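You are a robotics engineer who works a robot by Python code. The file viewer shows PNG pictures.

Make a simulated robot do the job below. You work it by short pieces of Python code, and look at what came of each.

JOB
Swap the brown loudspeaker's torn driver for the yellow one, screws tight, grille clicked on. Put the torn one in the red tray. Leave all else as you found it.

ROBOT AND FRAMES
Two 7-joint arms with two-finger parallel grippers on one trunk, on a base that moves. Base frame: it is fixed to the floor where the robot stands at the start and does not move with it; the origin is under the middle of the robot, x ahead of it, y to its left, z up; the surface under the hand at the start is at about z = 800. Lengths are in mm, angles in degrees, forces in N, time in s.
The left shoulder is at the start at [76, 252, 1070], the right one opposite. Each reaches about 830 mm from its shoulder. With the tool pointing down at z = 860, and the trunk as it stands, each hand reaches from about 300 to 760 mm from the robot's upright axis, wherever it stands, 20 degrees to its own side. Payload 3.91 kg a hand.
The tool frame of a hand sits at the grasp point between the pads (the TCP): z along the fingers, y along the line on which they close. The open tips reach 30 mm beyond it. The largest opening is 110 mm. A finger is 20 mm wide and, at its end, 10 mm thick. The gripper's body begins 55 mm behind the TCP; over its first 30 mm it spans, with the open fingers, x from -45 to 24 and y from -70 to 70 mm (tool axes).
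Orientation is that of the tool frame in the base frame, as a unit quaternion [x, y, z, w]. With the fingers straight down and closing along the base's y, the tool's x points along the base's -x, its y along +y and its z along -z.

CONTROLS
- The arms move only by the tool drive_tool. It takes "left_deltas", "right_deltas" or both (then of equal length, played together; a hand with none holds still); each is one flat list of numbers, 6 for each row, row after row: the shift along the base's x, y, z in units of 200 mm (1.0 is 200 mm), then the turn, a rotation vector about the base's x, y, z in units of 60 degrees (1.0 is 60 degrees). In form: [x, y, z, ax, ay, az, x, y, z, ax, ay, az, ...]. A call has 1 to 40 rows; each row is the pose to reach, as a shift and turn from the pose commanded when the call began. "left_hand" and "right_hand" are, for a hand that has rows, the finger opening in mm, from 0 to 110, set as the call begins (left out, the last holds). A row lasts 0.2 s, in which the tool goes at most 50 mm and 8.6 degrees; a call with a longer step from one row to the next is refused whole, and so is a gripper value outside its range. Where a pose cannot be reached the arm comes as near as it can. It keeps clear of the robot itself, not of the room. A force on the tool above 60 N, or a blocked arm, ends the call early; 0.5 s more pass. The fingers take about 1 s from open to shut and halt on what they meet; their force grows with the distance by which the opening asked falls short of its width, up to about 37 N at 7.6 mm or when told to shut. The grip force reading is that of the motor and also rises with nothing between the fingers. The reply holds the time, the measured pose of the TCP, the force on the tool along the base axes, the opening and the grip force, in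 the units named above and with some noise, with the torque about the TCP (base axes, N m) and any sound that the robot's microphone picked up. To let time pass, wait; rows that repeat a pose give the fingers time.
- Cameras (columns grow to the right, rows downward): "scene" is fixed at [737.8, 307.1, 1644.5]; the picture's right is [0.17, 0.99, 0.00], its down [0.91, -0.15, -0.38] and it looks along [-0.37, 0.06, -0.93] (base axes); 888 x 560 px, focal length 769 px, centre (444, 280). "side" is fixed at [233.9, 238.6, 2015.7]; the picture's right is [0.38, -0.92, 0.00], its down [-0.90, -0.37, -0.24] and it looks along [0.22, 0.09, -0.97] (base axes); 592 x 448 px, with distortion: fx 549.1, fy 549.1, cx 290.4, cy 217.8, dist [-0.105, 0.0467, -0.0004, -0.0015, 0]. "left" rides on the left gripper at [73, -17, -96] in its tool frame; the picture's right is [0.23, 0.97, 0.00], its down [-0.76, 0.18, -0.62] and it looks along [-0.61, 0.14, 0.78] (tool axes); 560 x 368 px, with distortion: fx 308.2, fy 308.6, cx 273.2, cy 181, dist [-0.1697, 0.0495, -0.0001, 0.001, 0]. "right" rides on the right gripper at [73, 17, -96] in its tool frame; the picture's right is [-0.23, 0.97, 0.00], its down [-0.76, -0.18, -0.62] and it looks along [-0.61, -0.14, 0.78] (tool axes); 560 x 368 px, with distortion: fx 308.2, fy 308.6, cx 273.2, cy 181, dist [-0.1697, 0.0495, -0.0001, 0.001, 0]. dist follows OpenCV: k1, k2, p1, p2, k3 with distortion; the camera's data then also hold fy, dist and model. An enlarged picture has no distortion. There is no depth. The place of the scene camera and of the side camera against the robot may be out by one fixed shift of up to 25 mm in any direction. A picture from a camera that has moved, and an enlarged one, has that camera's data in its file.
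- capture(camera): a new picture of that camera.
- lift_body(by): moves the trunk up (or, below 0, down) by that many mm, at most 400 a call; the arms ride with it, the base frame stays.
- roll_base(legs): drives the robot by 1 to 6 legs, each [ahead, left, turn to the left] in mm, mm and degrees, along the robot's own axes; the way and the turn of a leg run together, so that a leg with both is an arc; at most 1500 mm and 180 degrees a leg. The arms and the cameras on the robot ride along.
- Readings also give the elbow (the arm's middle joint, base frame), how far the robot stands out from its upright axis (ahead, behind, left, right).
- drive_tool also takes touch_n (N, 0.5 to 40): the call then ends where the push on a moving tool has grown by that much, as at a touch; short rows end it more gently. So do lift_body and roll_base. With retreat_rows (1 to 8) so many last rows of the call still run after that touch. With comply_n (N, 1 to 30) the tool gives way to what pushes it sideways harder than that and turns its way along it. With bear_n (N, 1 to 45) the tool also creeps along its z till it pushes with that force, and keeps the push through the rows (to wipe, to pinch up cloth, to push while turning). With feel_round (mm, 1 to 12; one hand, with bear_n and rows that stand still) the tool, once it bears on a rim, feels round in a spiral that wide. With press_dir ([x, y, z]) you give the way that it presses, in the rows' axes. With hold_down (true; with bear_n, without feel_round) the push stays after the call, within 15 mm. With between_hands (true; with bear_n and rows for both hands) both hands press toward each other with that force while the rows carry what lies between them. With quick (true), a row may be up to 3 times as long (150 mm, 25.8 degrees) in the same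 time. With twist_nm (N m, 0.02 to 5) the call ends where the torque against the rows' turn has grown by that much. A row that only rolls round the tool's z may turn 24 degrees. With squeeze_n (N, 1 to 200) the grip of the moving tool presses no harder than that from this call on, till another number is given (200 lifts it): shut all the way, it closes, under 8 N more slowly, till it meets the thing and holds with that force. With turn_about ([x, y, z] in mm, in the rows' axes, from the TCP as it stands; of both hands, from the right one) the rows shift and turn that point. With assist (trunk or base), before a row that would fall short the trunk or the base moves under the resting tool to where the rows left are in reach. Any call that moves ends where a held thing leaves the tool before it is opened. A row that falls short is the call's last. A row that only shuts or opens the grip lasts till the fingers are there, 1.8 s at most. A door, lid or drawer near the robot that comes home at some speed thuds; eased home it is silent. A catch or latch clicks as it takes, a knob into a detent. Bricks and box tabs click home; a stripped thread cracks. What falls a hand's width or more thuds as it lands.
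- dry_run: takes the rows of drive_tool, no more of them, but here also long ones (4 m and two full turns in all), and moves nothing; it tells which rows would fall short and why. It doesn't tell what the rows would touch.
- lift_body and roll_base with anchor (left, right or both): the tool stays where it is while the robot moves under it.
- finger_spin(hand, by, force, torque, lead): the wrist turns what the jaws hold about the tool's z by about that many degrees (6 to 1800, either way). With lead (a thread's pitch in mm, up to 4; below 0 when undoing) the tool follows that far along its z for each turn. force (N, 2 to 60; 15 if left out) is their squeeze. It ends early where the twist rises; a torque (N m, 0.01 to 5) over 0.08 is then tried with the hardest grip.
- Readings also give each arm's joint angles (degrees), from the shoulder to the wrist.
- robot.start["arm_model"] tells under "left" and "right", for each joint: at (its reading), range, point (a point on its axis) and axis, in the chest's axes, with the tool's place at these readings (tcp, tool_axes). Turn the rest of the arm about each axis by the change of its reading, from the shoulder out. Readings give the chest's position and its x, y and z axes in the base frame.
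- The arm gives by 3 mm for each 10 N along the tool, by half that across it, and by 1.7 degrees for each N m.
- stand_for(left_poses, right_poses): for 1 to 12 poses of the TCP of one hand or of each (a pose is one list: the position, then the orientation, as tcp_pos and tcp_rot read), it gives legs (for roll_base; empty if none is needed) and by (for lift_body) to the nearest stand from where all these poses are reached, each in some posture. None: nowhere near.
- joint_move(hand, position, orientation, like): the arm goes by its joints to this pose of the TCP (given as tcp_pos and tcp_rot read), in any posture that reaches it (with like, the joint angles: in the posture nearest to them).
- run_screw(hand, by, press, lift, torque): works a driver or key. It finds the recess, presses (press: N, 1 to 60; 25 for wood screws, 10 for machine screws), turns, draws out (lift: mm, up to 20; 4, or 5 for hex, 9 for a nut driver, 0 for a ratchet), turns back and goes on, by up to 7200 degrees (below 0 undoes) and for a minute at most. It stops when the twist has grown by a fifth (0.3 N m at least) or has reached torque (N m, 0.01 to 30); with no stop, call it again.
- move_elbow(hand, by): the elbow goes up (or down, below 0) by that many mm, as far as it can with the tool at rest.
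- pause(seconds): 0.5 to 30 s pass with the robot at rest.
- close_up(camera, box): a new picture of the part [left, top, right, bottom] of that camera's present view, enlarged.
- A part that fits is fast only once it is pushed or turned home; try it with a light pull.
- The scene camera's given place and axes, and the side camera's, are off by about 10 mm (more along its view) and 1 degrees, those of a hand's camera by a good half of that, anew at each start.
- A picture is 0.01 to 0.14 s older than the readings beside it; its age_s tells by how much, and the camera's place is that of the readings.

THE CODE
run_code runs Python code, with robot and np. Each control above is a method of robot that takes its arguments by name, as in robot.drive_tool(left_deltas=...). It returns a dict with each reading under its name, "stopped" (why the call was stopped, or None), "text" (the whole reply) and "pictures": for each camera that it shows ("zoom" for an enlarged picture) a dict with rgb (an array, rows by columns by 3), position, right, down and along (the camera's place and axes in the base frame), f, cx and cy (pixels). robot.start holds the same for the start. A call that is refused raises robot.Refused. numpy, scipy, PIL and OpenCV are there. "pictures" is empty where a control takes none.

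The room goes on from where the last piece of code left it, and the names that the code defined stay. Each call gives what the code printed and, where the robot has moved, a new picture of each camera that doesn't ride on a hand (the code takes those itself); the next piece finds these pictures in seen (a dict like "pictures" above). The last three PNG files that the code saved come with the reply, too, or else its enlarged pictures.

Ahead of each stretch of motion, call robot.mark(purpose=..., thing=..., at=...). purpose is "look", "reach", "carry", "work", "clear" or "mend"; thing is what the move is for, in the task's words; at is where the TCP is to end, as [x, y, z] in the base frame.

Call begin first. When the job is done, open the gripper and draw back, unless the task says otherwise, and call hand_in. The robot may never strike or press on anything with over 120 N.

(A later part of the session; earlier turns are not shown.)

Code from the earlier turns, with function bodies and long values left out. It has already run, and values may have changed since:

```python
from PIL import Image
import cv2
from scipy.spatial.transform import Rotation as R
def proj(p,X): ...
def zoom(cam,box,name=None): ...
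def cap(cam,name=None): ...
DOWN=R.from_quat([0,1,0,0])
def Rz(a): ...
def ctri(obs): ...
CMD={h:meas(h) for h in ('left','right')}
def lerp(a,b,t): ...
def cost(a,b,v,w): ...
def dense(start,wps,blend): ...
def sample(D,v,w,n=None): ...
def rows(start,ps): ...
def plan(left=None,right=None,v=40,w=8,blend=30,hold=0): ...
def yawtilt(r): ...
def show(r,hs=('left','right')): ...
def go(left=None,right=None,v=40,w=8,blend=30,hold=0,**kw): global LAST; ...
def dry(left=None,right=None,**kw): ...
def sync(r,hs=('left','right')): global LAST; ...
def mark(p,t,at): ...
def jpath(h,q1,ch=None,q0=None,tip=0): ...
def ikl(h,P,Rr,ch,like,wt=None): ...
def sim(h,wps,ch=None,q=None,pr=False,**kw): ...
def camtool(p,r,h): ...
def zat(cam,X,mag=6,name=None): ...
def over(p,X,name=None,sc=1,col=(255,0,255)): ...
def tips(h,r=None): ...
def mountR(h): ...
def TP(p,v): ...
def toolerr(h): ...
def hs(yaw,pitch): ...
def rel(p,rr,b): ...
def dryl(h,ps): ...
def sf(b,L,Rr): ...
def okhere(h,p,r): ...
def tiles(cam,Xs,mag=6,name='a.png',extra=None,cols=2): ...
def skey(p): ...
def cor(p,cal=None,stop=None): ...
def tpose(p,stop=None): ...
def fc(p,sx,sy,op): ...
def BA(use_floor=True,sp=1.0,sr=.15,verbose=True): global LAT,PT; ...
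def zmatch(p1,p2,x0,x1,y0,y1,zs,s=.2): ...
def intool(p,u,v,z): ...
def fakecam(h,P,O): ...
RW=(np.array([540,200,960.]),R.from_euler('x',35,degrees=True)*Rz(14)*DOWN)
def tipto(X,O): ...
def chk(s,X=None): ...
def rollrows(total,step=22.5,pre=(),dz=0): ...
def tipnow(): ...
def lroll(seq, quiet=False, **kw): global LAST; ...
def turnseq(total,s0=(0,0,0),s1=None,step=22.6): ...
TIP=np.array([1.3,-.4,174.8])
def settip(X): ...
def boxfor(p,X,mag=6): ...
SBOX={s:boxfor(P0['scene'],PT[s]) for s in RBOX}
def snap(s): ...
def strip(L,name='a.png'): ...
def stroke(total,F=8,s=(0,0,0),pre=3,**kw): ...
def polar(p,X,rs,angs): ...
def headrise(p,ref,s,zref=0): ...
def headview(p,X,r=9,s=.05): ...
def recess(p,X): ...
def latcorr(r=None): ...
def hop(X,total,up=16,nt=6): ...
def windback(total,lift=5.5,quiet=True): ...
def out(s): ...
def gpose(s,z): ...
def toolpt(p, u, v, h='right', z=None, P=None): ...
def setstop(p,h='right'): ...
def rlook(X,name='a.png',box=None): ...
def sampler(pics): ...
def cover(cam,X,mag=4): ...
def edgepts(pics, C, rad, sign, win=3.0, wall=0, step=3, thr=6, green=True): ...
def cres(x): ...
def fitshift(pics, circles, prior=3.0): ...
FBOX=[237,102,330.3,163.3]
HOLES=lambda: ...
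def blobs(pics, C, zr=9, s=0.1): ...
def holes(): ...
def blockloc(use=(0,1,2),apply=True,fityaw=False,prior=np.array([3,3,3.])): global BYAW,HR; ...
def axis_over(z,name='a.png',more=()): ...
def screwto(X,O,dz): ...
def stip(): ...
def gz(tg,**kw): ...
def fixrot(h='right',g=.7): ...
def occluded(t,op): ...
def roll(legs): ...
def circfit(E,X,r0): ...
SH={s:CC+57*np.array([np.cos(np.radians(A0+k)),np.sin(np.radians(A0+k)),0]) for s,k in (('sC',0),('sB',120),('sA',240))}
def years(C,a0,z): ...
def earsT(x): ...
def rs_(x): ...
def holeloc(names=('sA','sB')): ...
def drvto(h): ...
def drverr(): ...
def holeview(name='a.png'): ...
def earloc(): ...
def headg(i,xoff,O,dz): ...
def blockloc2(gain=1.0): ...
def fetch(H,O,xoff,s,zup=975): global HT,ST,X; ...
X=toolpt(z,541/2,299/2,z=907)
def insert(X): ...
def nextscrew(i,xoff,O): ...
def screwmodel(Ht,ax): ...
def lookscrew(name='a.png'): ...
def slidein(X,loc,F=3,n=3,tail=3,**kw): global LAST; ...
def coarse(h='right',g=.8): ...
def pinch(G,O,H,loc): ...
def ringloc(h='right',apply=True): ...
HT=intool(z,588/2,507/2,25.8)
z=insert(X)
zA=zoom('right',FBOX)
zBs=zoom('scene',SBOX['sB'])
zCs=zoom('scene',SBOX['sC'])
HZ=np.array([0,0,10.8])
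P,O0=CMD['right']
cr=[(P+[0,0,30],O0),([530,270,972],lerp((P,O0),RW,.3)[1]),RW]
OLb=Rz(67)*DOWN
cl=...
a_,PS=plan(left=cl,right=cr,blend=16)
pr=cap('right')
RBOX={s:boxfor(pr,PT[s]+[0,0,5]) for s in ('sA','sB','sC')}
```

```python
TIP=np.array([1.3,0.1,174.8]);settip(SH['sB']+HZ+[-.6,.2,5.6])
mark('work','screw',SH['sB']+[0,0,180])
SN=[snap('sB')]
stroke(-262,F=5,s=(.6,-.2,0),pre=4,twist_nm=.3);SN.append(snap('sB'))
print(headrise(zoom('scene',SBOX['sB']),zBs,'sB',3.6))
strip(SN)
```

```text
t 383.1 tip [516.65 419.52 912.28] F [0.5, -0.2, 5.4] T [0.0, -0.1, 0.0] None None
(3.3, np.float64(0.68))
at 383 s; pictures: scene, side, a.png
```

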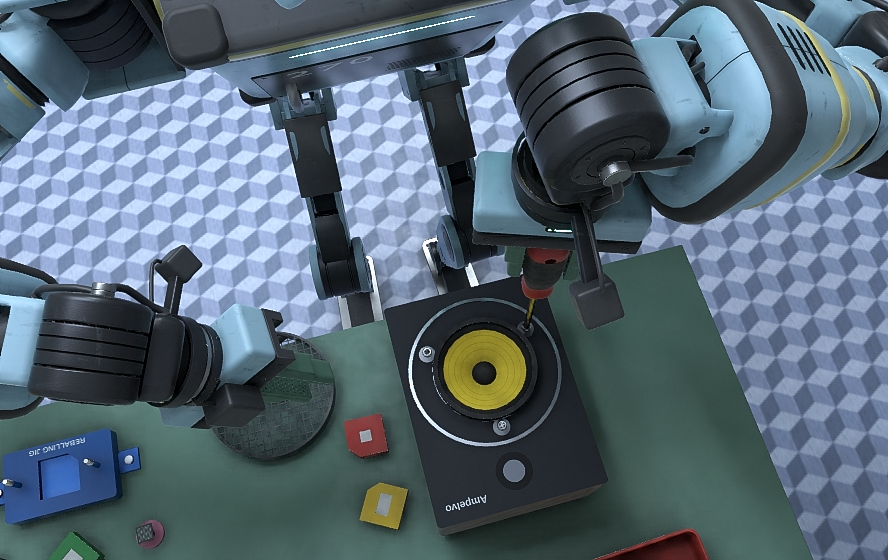

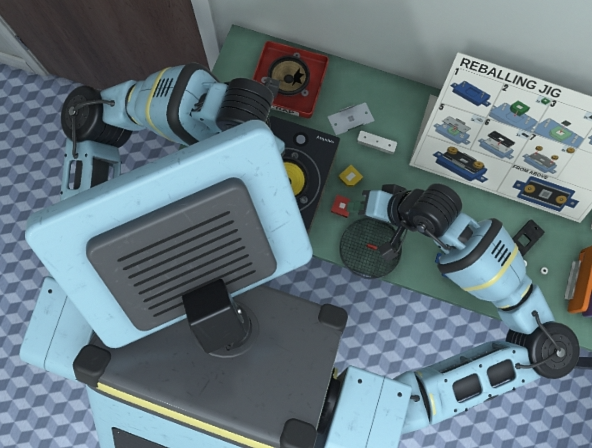

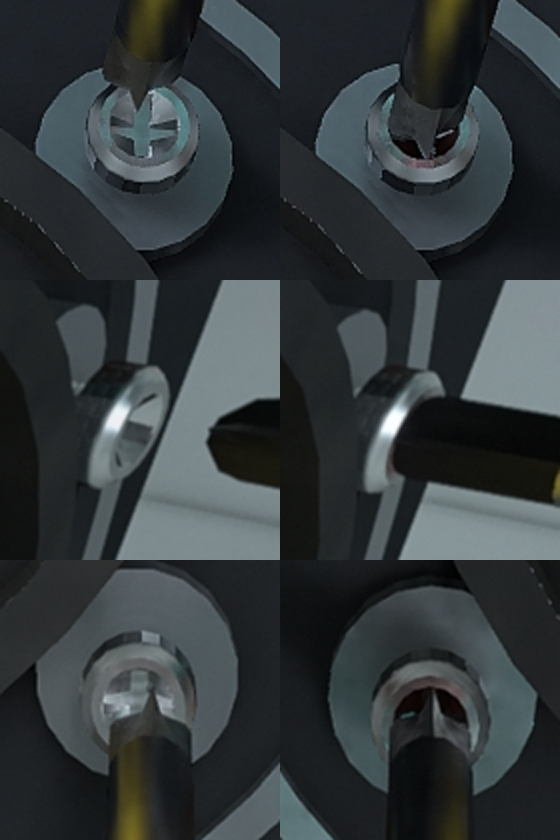

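```python
import inspect
print(CMD['left'][0],CMD['left'][1].as_quat(), tipnow())
```

```text
[ 515.85  419.75 1087.09] [ 0.99 -0.13 -0.   -0.  ] [516.65 419.52 912.28]
at 383 s; pictures: none, as the robot has not moved
```

```python
mark('work','screw',CMD['left'][0])
ims=[snap('sB')]
print(headrise(zoom('scene',SBOX['sB']),zBs,'sB',3.6))
windback(270,lift=6);ims.append(snap('sB'));print(yawtilt(CMD['left'][1]),headrise(zoom('scene',SBOX['sB']),zBs,'sB',3.6))
stroke(-270,F=7,twist_nm=.35);ims.append(snap('sB'));print(yawtilt(CMD['left'][1]),headrise(zoom('scene',SBOX['sB']),zBs,'sB',3.6))
Image.fromarray(np.hstack(ims)).save('a.png')
```

```text
(3.3, np.float64(0.68))
yaw 74.9 z(-0.002 0.001 -1.000) (3.3, np.float64(0.68))
t 390.4 tip [516.65 419.52 911.94] F [-0.8, 0.8, 6.9] T [0.0, -0.02, 0.02] None None
yaw 164.9 z(-0.002 0.001 -1.000) (2.7, np.float64(0.63))
at 390 s; pictures: scene, side, a.png
```

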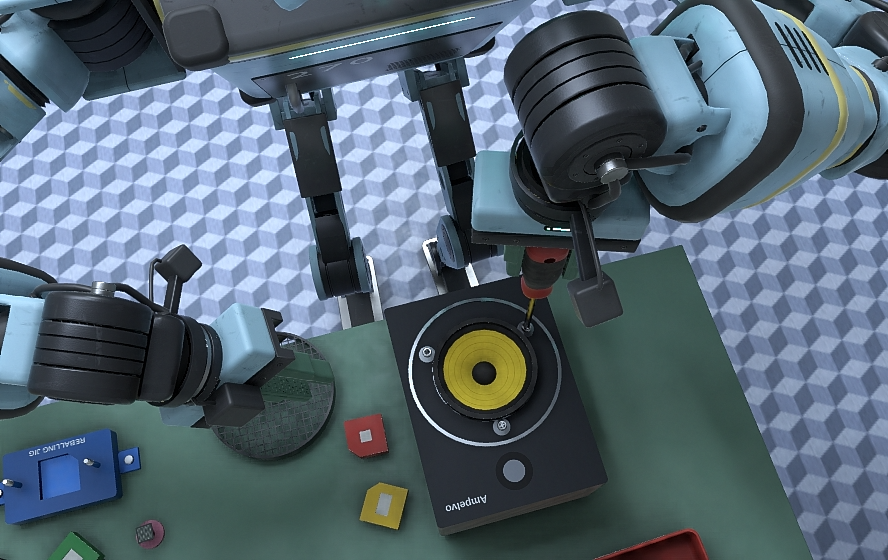

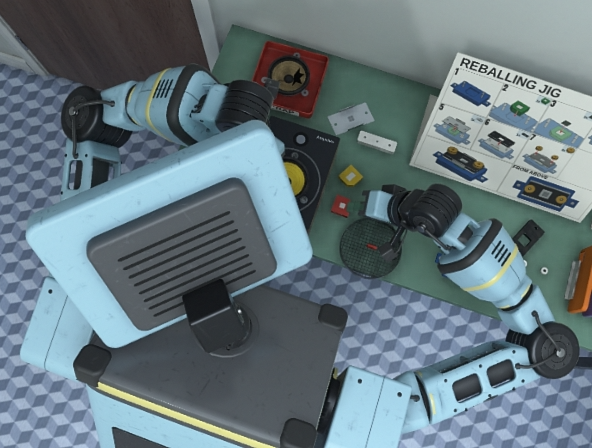

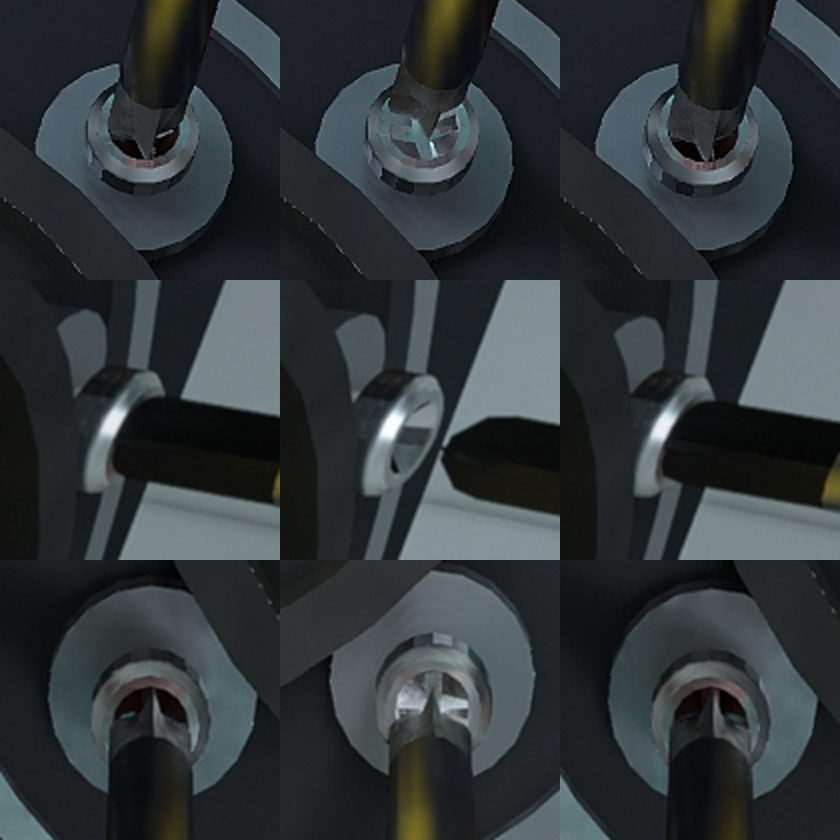

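```python
ims=[]
for k in range(4):
    windback(270,lift=6)
    r=stroke(-270,F=8,twist_nm=.3);ims.append(snap('sB'));h=headrise(zoom('scene',SBOX['sB']),zBs,'sB',3.6);print(yawtilt(CMD['left'][1]),h)
    if r['stopped'] or h[0]>2.7-.5*(k+1)+.35: break
Image.fromarray(np.hstack(ims)).save('a.png')
```

```text
t 397.9 tip [516.65 419.52 911.22] F [-0.5, -0.2, 6.3] T [-0.01, 0.12, -0.01] None None
yaw 164.9 z(-0.002 0.001 -1.000) (2.1, np.float64(0.62))
t 405.4 tip [516.65 419.52 910.64] F [-0.7, -0.5, 6.7] T [-0.07, 0.05, -0.04] None None
yaw 164.9 z(-0.002 0.001 -1.000) (1.55, np.float64(0.64))
t 412.9 tip [516.65 419.52 910.37] F [0.0, 0.6, 9.1] T [-0.07, 0.03, 0.03] None None
yaw 164.9 z(-0.002 0.001 -1.000) (1.0, np.float64(0.56))
t 420.4 tip [516.65 419.52 908.87] F [-0.4, -0.3, 6.0] T [-0.08, 0.04, 0.02] None None
yaw 164.9 z(-0.002 0.001 -1.000) (0.45, np.float64(0.52))
at 420 s; pictures: scene, side, a.png
```

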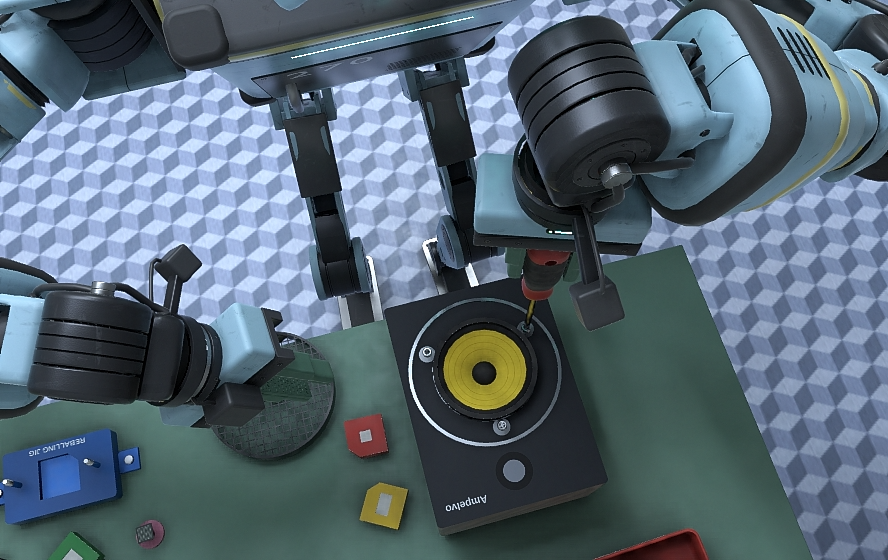

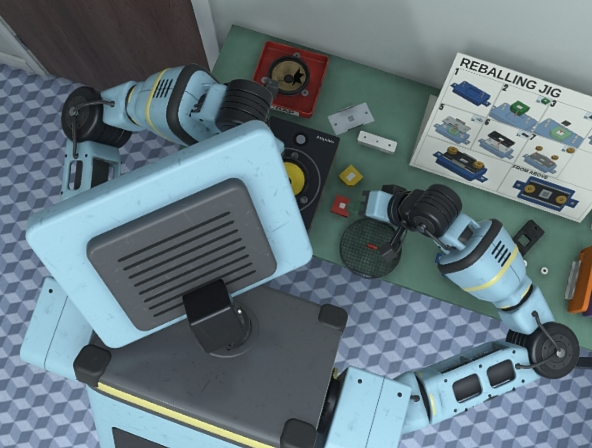

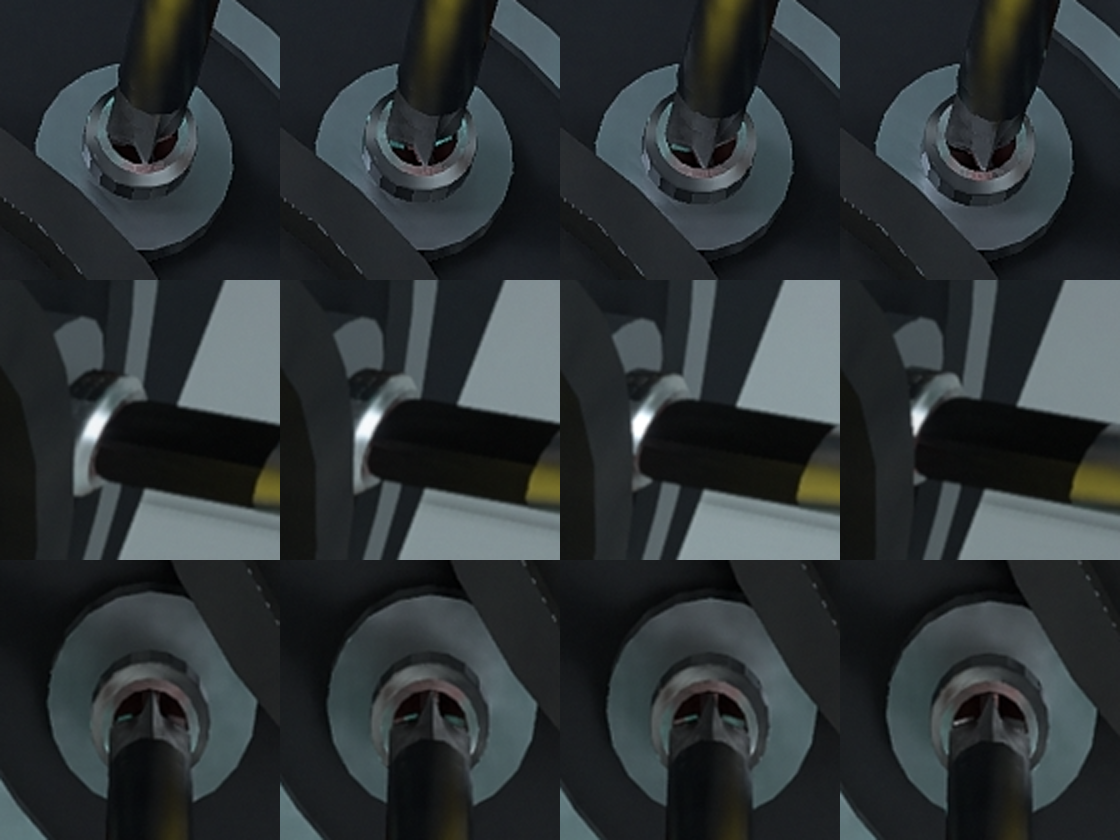

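```python
X=PT['sC']+[0,0,7.0]
mark('reach','screw',X+[0,0,TIP[2]])
hop(X,288,up=18)
a,b,c,o=chk('sC',PT['sC']+[0,0,3.6]);print(yawtilt(CMD['left'][1]))
```

```text
t 424.6 stopped: None {"left joints allow a turn about the tool's z of": [330.0, -30.0]}
left [605.3, 376.9, 1093.5] yaw 92.9 z(-0.006 -0.003 -1.000) F [0.3, 0.1, -1.0] T [-0.02, 0.01, -0.01] open 32.5 grip 36.9 q [158, 10, -107, 77, 127, -90, 150] el [417.0, 623.0, 1262.0]
  tip [605.29 375.9  920.13]
yaw 92.9 z(-0.002 0.001 -1.000)
at 425 s; pictures: scene, side, a.png
```

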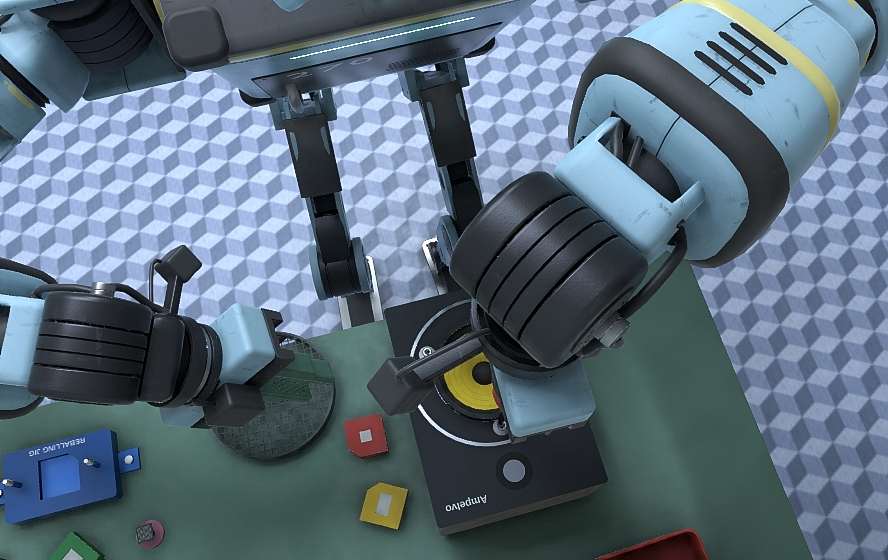

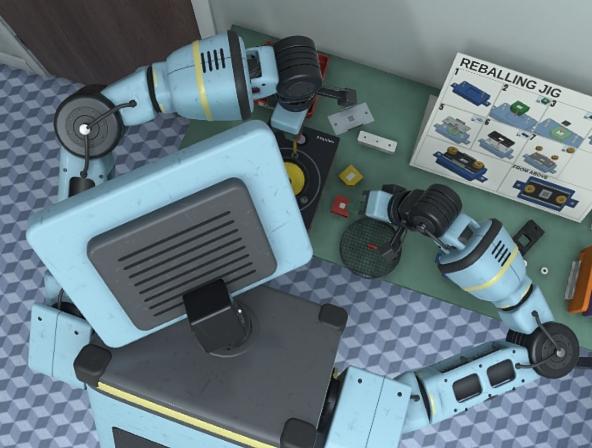

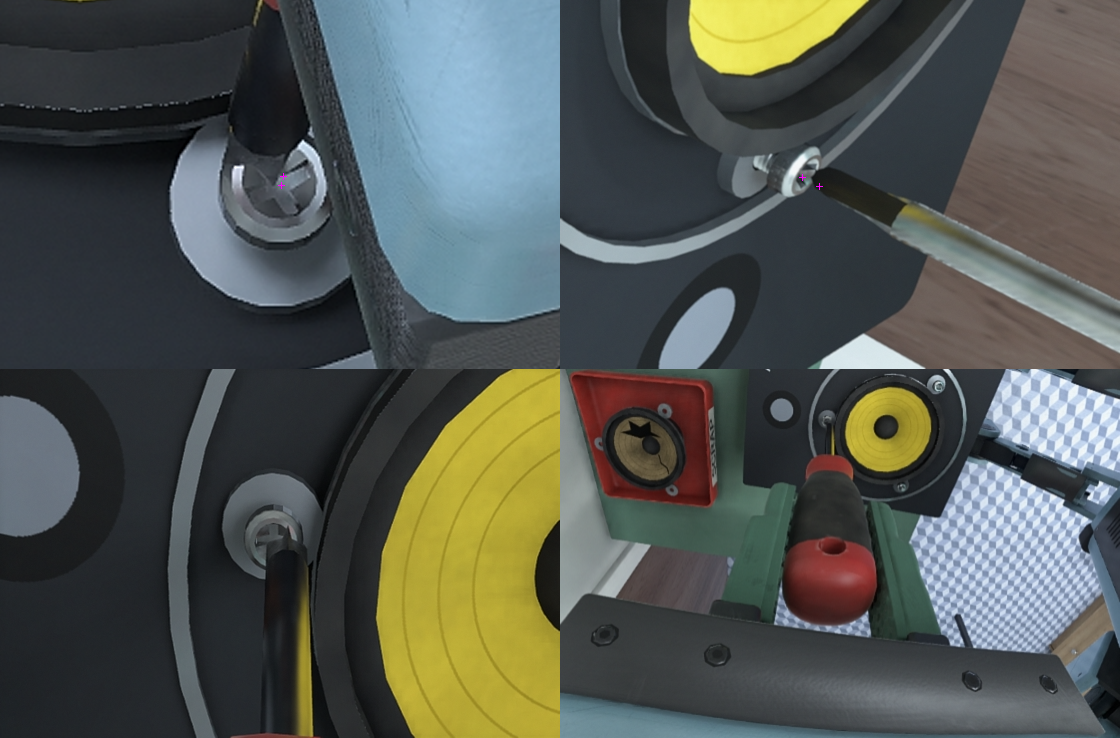

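```python
f=lambda im:cv2.resize(im,(480,480),interpolation=cv2.INTER_CUBIC)
u,v=proj(cor(a),PT['sC']+[0,0,3.6])[0].astype(int);print(u,v)
ub,vb=proj(cor(b),PT['sC']+[0,0,3.6])[0].astype(int);print(ub,vb)
Image.fromarray(np.hstack([f(a['rgb'][v-40:v+40,u-40:u+40]),f(b['rgb'][vb-40:vb+40,ub-40:ub+40]),f(c['rgb'][125:205,240:320])])).save('a.png')
print(c['right'],c['down'],b['right'],b['down'],a['right'],a['down'])
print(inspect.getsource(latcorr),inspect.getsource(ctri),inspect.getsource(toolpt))
```

```text
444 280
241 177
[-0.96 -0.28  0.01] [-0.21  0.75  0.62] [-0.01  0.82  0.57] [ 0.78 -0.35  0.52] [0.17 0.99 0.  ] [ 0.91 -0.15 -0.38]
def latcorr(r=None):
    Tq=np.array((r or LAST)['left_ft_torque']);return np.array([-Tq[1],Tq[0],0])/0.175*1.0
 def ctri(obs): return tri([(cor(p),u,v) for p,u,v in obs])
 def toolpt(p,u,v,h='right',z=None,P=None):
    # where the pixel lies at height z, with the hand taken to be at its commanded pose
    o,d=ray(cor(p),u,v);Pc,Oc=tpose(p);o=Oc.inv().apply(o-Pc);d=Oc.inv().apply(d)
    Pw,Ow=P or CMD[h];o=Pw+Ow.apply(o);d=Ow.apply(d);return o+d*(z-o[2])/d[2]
at 425 s; pictures: a.png
```

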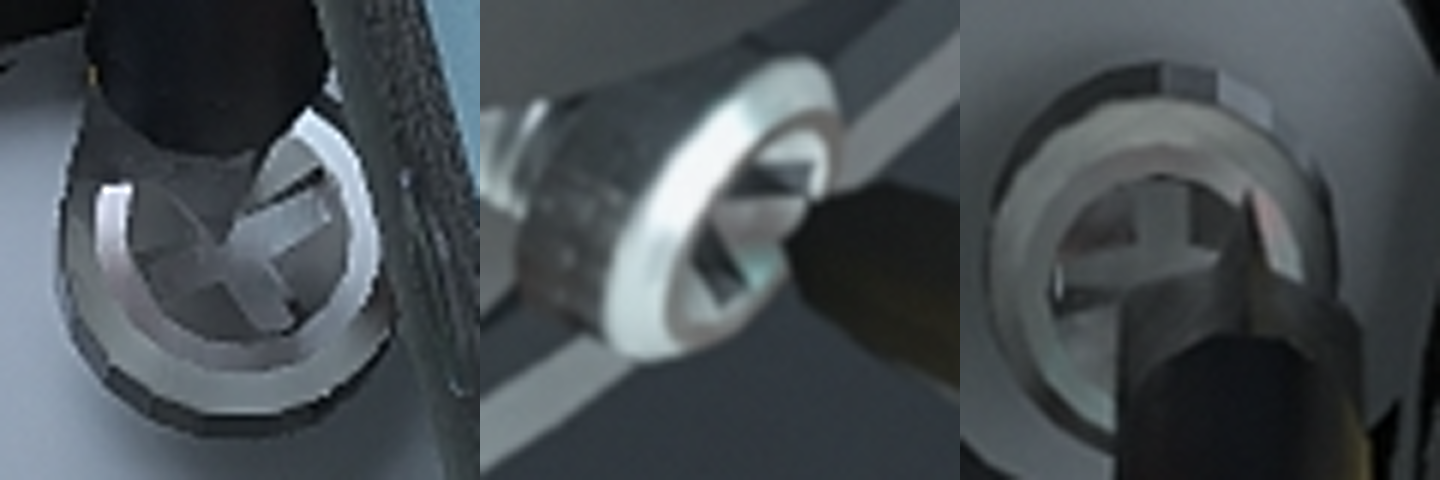

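```python
def reloff(X,obs):
    # obs: (pic, head px, tip px) -> tip - head
    A=[];B=[]
    for p,hp,tp in obs:
        q=cor(p);J=np.array([(proj(q,X+e)[0]-proj(q,X)[0]) for e in np.eye(3)]).T
        A.append(J);B.append(np.array(tp,float)-hp)
    A=np.vstack(A);B=np.concatenate(B);d=np.linalg.lstsq(A,B,rcond=None)[0];print('res',A@d-B);return d
XC=PT['sC']+[0,0,3.6]
print(reloff(XC,[(b,(245,173.5),(254.3,174.5)),(c,(276.7,172.8),(287,165))]))
print(reloff(XC,[(a,(443.7,279.2),(440,270)),(b,(245,173.5),(254.3,174.5)),(c,(276.7,172.8),(287,165))]))
print(proj(cor(a),np.array([XC,XC+[0,0,3.4]])))
```

```text
res [-1.54  1.83  1.47  1.72]
[-1.34 -1.97  2.42]
res [-4.86  0.87 -1.56  0.27 -1.1   5.54]
[-1.14 -1.2   1.94]
[[444.14 280.02]
 [445.38 275.62]]
at 425 s; pictures: none, as the robot has not moved
```

```python
settip(XC+[-1.3,-1.8,2.3])
lroll([(np.array([1.3,1.8,0]),0)])
a,b,c,o=chk('sC',XC)
def three(a,b,c,X):
    f=lambda im:cv2.resize(im,(480,480),interpolation=cv2.INTER_CUBIC)
    u,v=proj(cor(a),X)[0].astype(int);ub,vb=proj(cor(b),X)[0].astype(int);print('origins',(u-40,v-40),(ub-40,vb-40),(240,125))
    Image.fromarray(np.hstack([f(a['rgb'][v-40:v+40,u-40:u+40]),f(b['rgb'][vb-40:vb+40,ub-40:ub+40]),f(c['rgb'][125:205,240:320])])).save('a.png')
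three(a,b,c,XC)
```

```text
t 425.2 stopped: None {"left joints allow a turn about the tool's z of": [330.0, -30.0]}
left [606.2, 379.5, 1093.4] yaw 92.8 z(-0.003 -0.003 -1.000) F [-0.1, 0.0, -1.4] T [0.0, -0.01, 0.01] open 32.5 grip 37.1 q [158, 10, -107, 77, 127, -90, 150] el [421.0, 629.0, 1265.0]
  tip [605.52 376.36 916.93]
origins (np.int64(404), np.int64(240)) (np.int64(201), np.int64(137)) (240, 125)
at 425 s; pictures: scene, side, a.png
```

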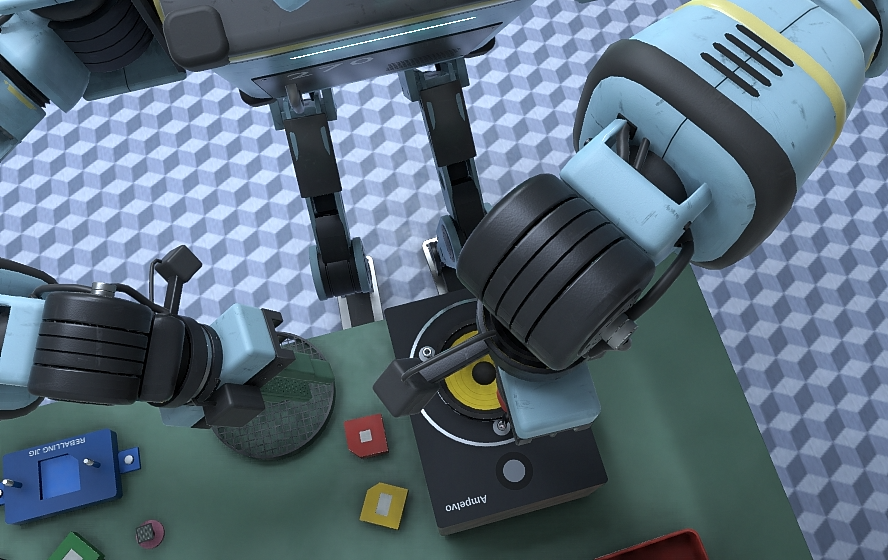

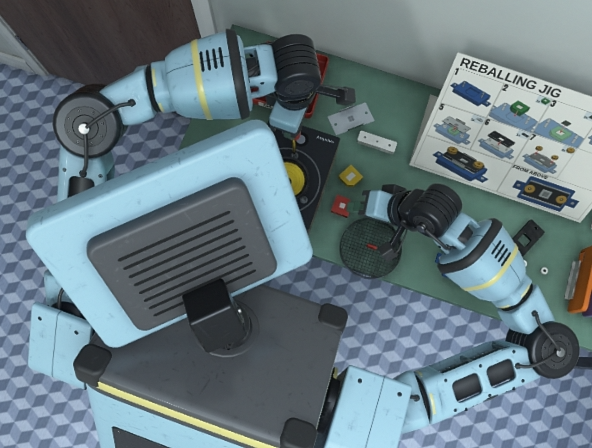

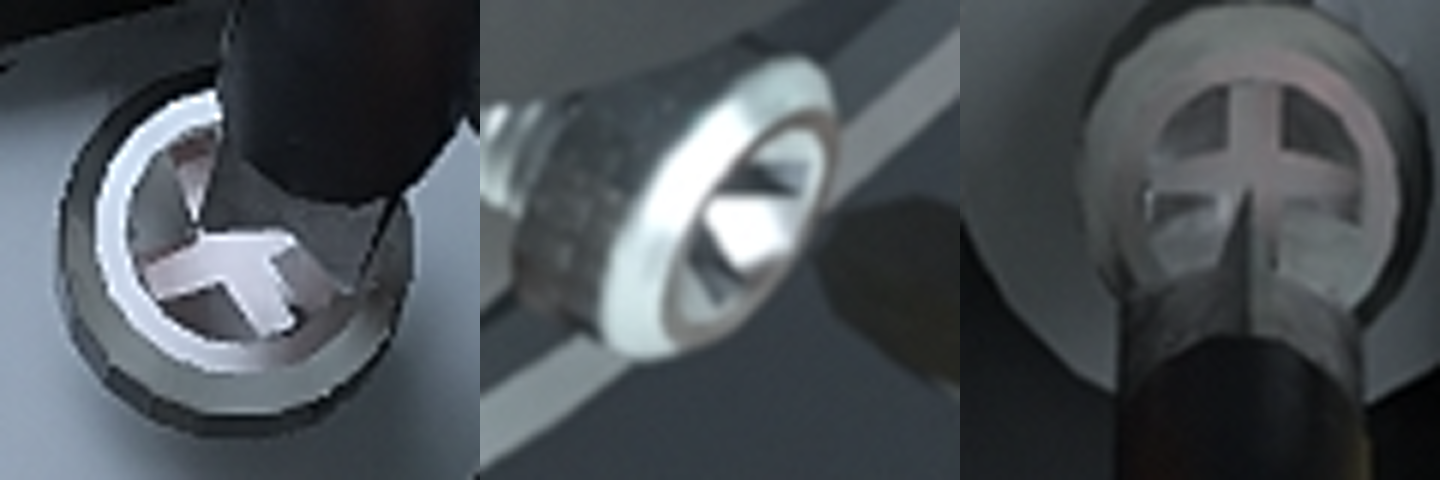

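```python
print(reloff(XC,[(b,(245,173.5),(257.7,177)),(c,(291.7,158.3),(287,165))]))
print(reloff(XC,[(a,(443.7,279.2),(404+305/6,240+225/6)),(b,(245,173.5),(257.7,177)),(c,(291.7,158.3),(287,165))]))
```

```text
res [-1.22  1.45  1.16  1.36]
[0.35 0.83 1.73]
res [-2.42  0.87 -1.06  0.56  0.18  3.28]
[0.4  1.19 1.52]
at 425 s; pictures: none, as the robot has not moved
```

```python
settip(XC+[.4,1.0,1.7])
mark('work','screw',XC+[0,0,TIP[2]-3])
stroke(-270,F=5,s=(-.4,-1.0,0),twist_nm=.3);ims=[snap('sC')];print(yawtilt(CMD['left'][1]),headrise(zoom('scene',SBOX['sC']),zCs,'sC',3.6))
a,b,c,o=chk('sC',XC);three(a,b,c,XC)
```

```text
t 429.4 tip [605.52 376.36 912.03] F [0.7, -1.4, 3.4] T [-0.18, -0.02, -0.04] None None
yaw -177.1 z(-0.002 0.001 -1.000) (2.95, np.float64(0.61))
origins (np.int64(404), np.int64(240)) (np.int64(201), np.int64(137)) (240, 125)
at 429 s; pictures: scene, side, a.png
```

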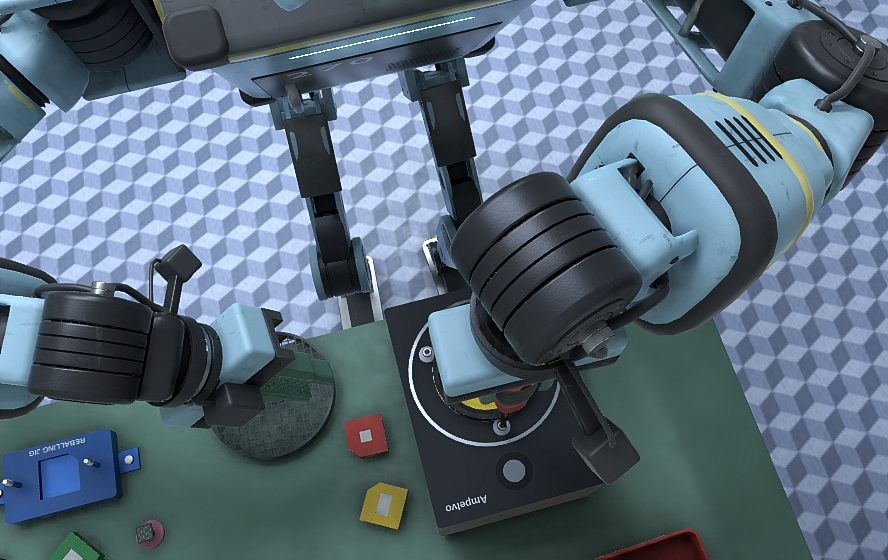

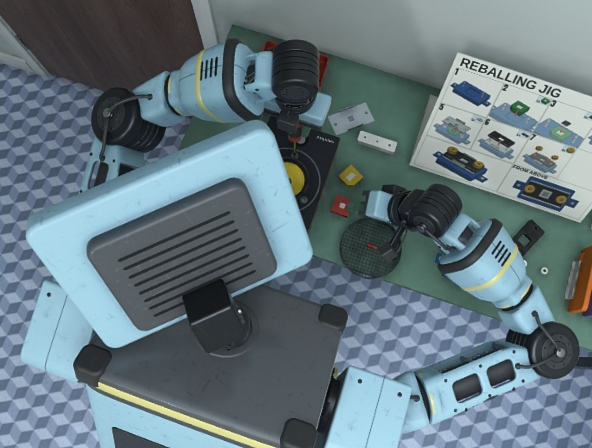

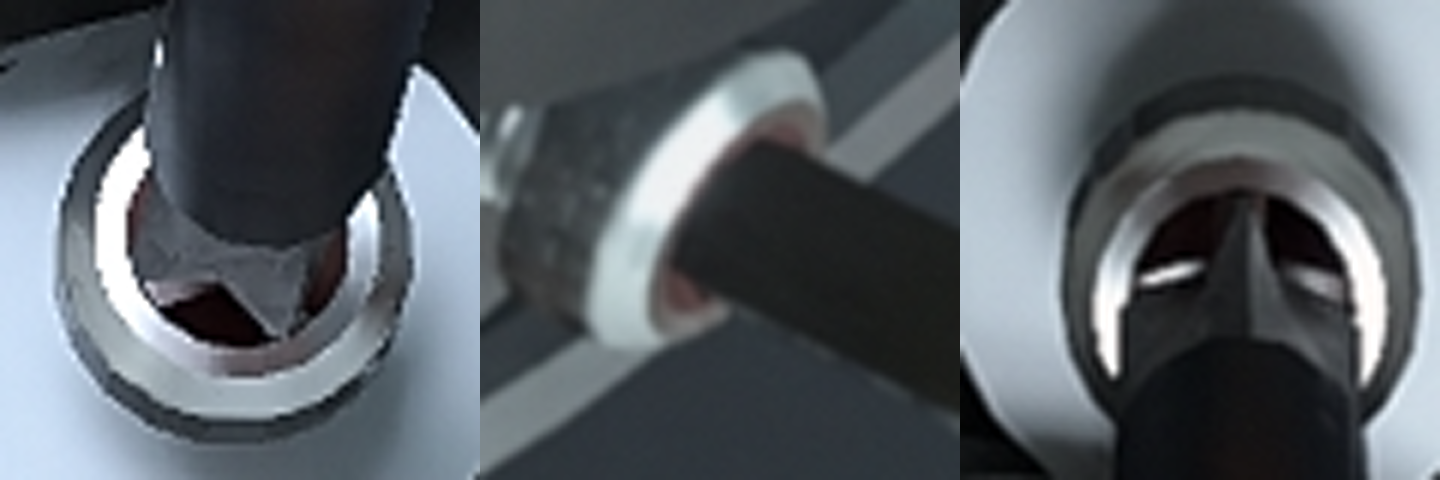

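```python
ims=[];h0=2.95
for k in range(4):
    windback(270,lift=6)
    r=stroke(-270,F=8,twist_nm=.3);ims.append(snap('sC'));h=headrise(zoom('scene',SBOX['sC']),zCs,'sC',3.6);print(yawtilt(CMD['left'][1]),h)
    if r['stopped'] or h[0]>h0-.2: break
    h0=h[0]
Image.fromarray(np.hstack(ims)).save('a.png')
```

```text
t 437.0 tip [605.52 376.36 911.34] F [0.3, -0.2, 5.9] T [-0.08, 0.02, 0.0] None None
yaw -177.1 z(-0.002 0.001 -1.000) (2.35, np.float64(0.53))
t 444.4 tip [605.52 376.36 911.34] F [0.0, 0.6, 7.7] T [0.11, -0.07, 0.0] None None
yaw -177.1 z(-0.002 0.001 -1.000) (1.85, np.float64(0.47))
t 452.0 tip [605.52 376.36 909.96] F [-0.3, -0.7, 5.8] T [-0.03, -0.01, 0.01] None None
yaw -177.1 z(-0.002 0.001 -1.000) (1.25, np.float64(0.48))
t 459.6 tip [605.52 376.36 910.22] F [0.5, -0.1, 8.2] T [-0.12, 0.03, -0.01] None None
yaw -177.1 z(-0.002 0.001 -1.000) (0.55, np.float64(0.51))
at 460 s; pictures: scene, side, a.png
```

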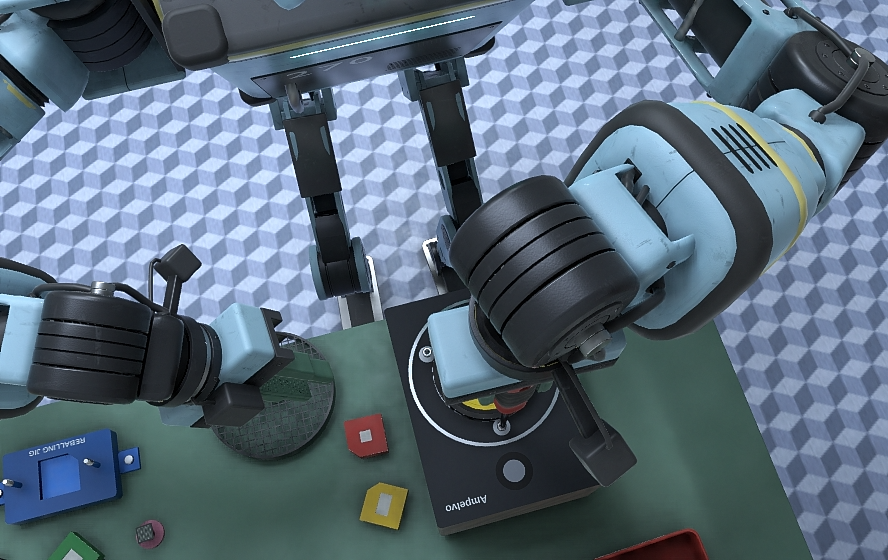

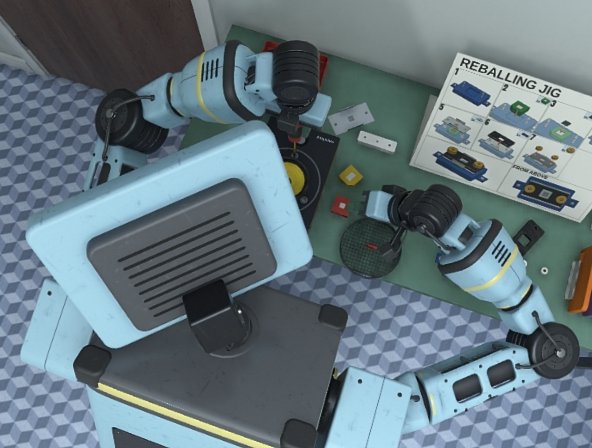

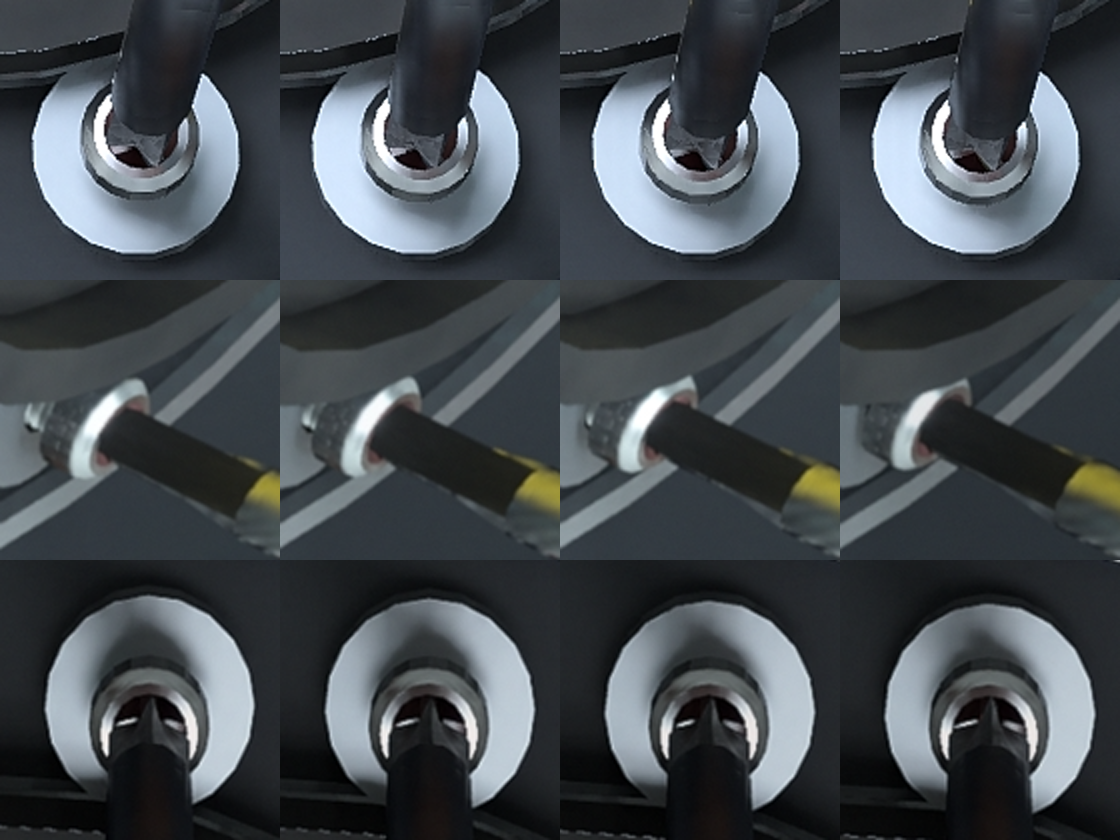

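```python
zAs=zoom('scene',SBOX['sA']);zAr=zoom('right',RBOX['sA'])
XA=PT['sA']+[0,0,3.6];X=XA+[0,0,3.6]
mark('reach','screw',X+[0,0,TIP[2]])
hop(X,217.1,up=18)
a,b,c,o=chk('sA',XA);Image.open('a.png').save('b.png');three(a,b,c,XA);print(yawtilt(CMD['left'][1]))
```

```text
t 463.3 stopped: None {"left joints allow a turn about the tool's z of": [290.0, -60.0]}
left [525.2, 322.6, 1092.2] yaw 39.9 z(-0.003 -0.003 -1.000) F [0.4, -0.5, -0.7] T [0.0, 0.01, 0.01] open 32.5 grip 36.6 q [156, 8, -94, 89, 124, -92, 116] el [427.0, 616.0, 1257.0]
  tip [523.67 320.73 921.21]
origins (np.int64(404), np.int64(239)) (np.int64(194), np.int64(143)) (240, 125)
yaw 40.0 z(-0.002 0.001 -1.000)
at 463 s; pictures: scene, side, b.png, a.png
```

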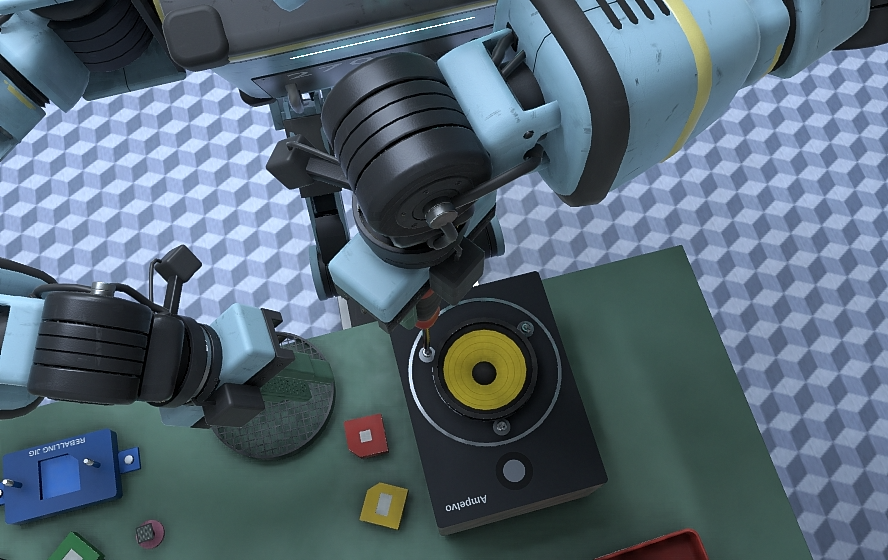

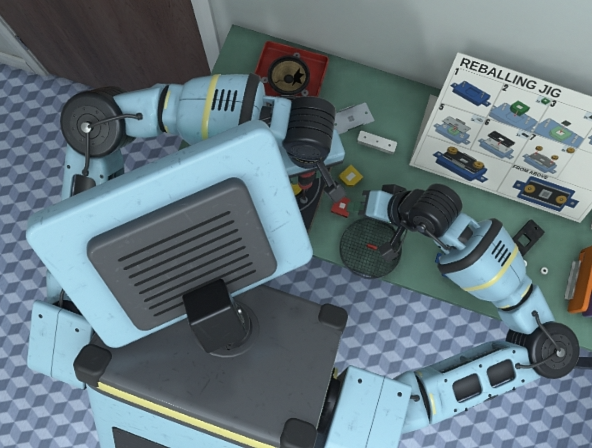

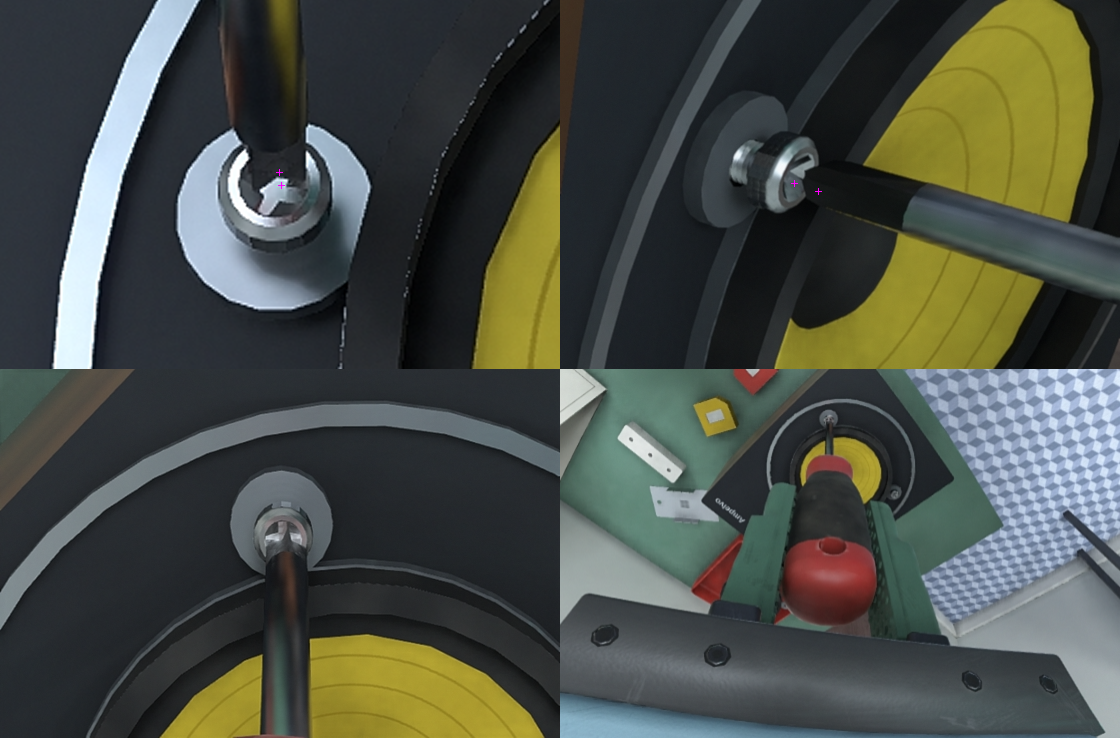

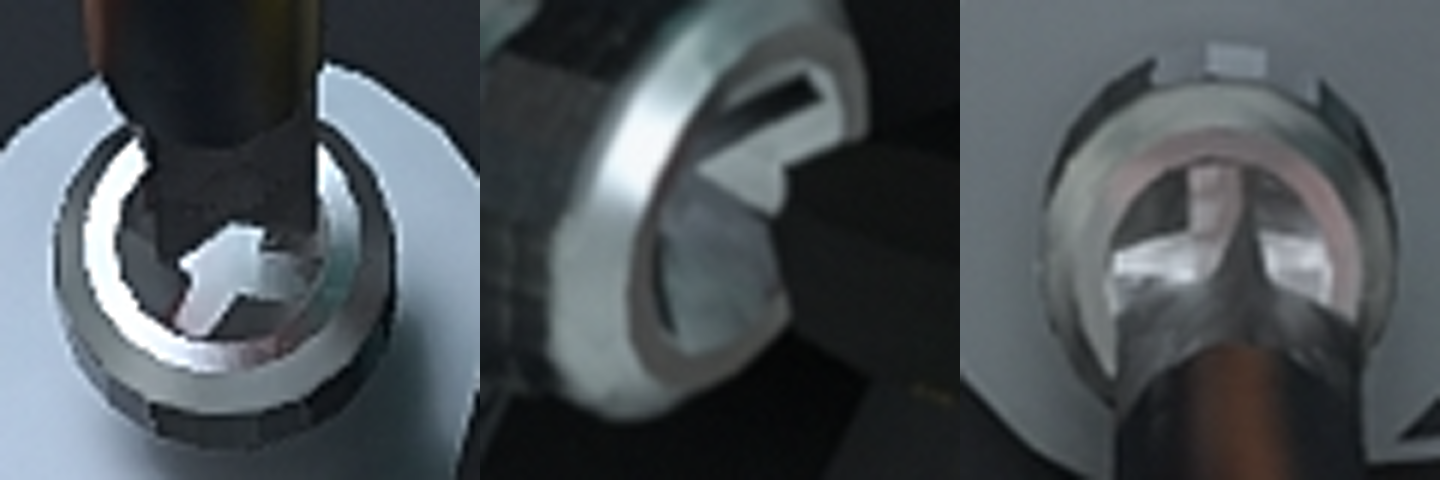

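```python
d=reloff(XA,[(a,(441,278.2),(443,271.5)),(b,(238.2,177.2),(243.7,178.5)),(c,(283.7,170),(287,168))]);print(d)
assert np.linalg.norm(d[:2])<1.4
settip(XA+d)
mark('work','screw',XA+[0,0,TIP[2]-3])
stroke(-270,F=5,s=(-d[0],-d[1],0),twist_nm=.3);print(yawtilt(CMD['left'][1]),headrise(zoom('scene',SBOX['sA']),zAs,'sA',3.6))
a,b,c,o=chk('sA',XA);three(a,b,c,XA)
```

```text
res [-2.22  2.76  1.03 -3.11 -0.96  2.15]
[-0.41  0.07  0.8 ]
t 467.5 tip [523.84 321.41 912.14] F [-0.5, -0.9, 2.7] T [-0.12, 0.02, 0.01] None None
yaw 130.0 z(-0.002 0.001 -1.000) (3.1, np.float64(0.45))
origins (np.int64(404), np.int64(239)) (np.int64(193), np.int64(143)) (240, 125)
at 467 s; pictures: scene, side, a.png
```

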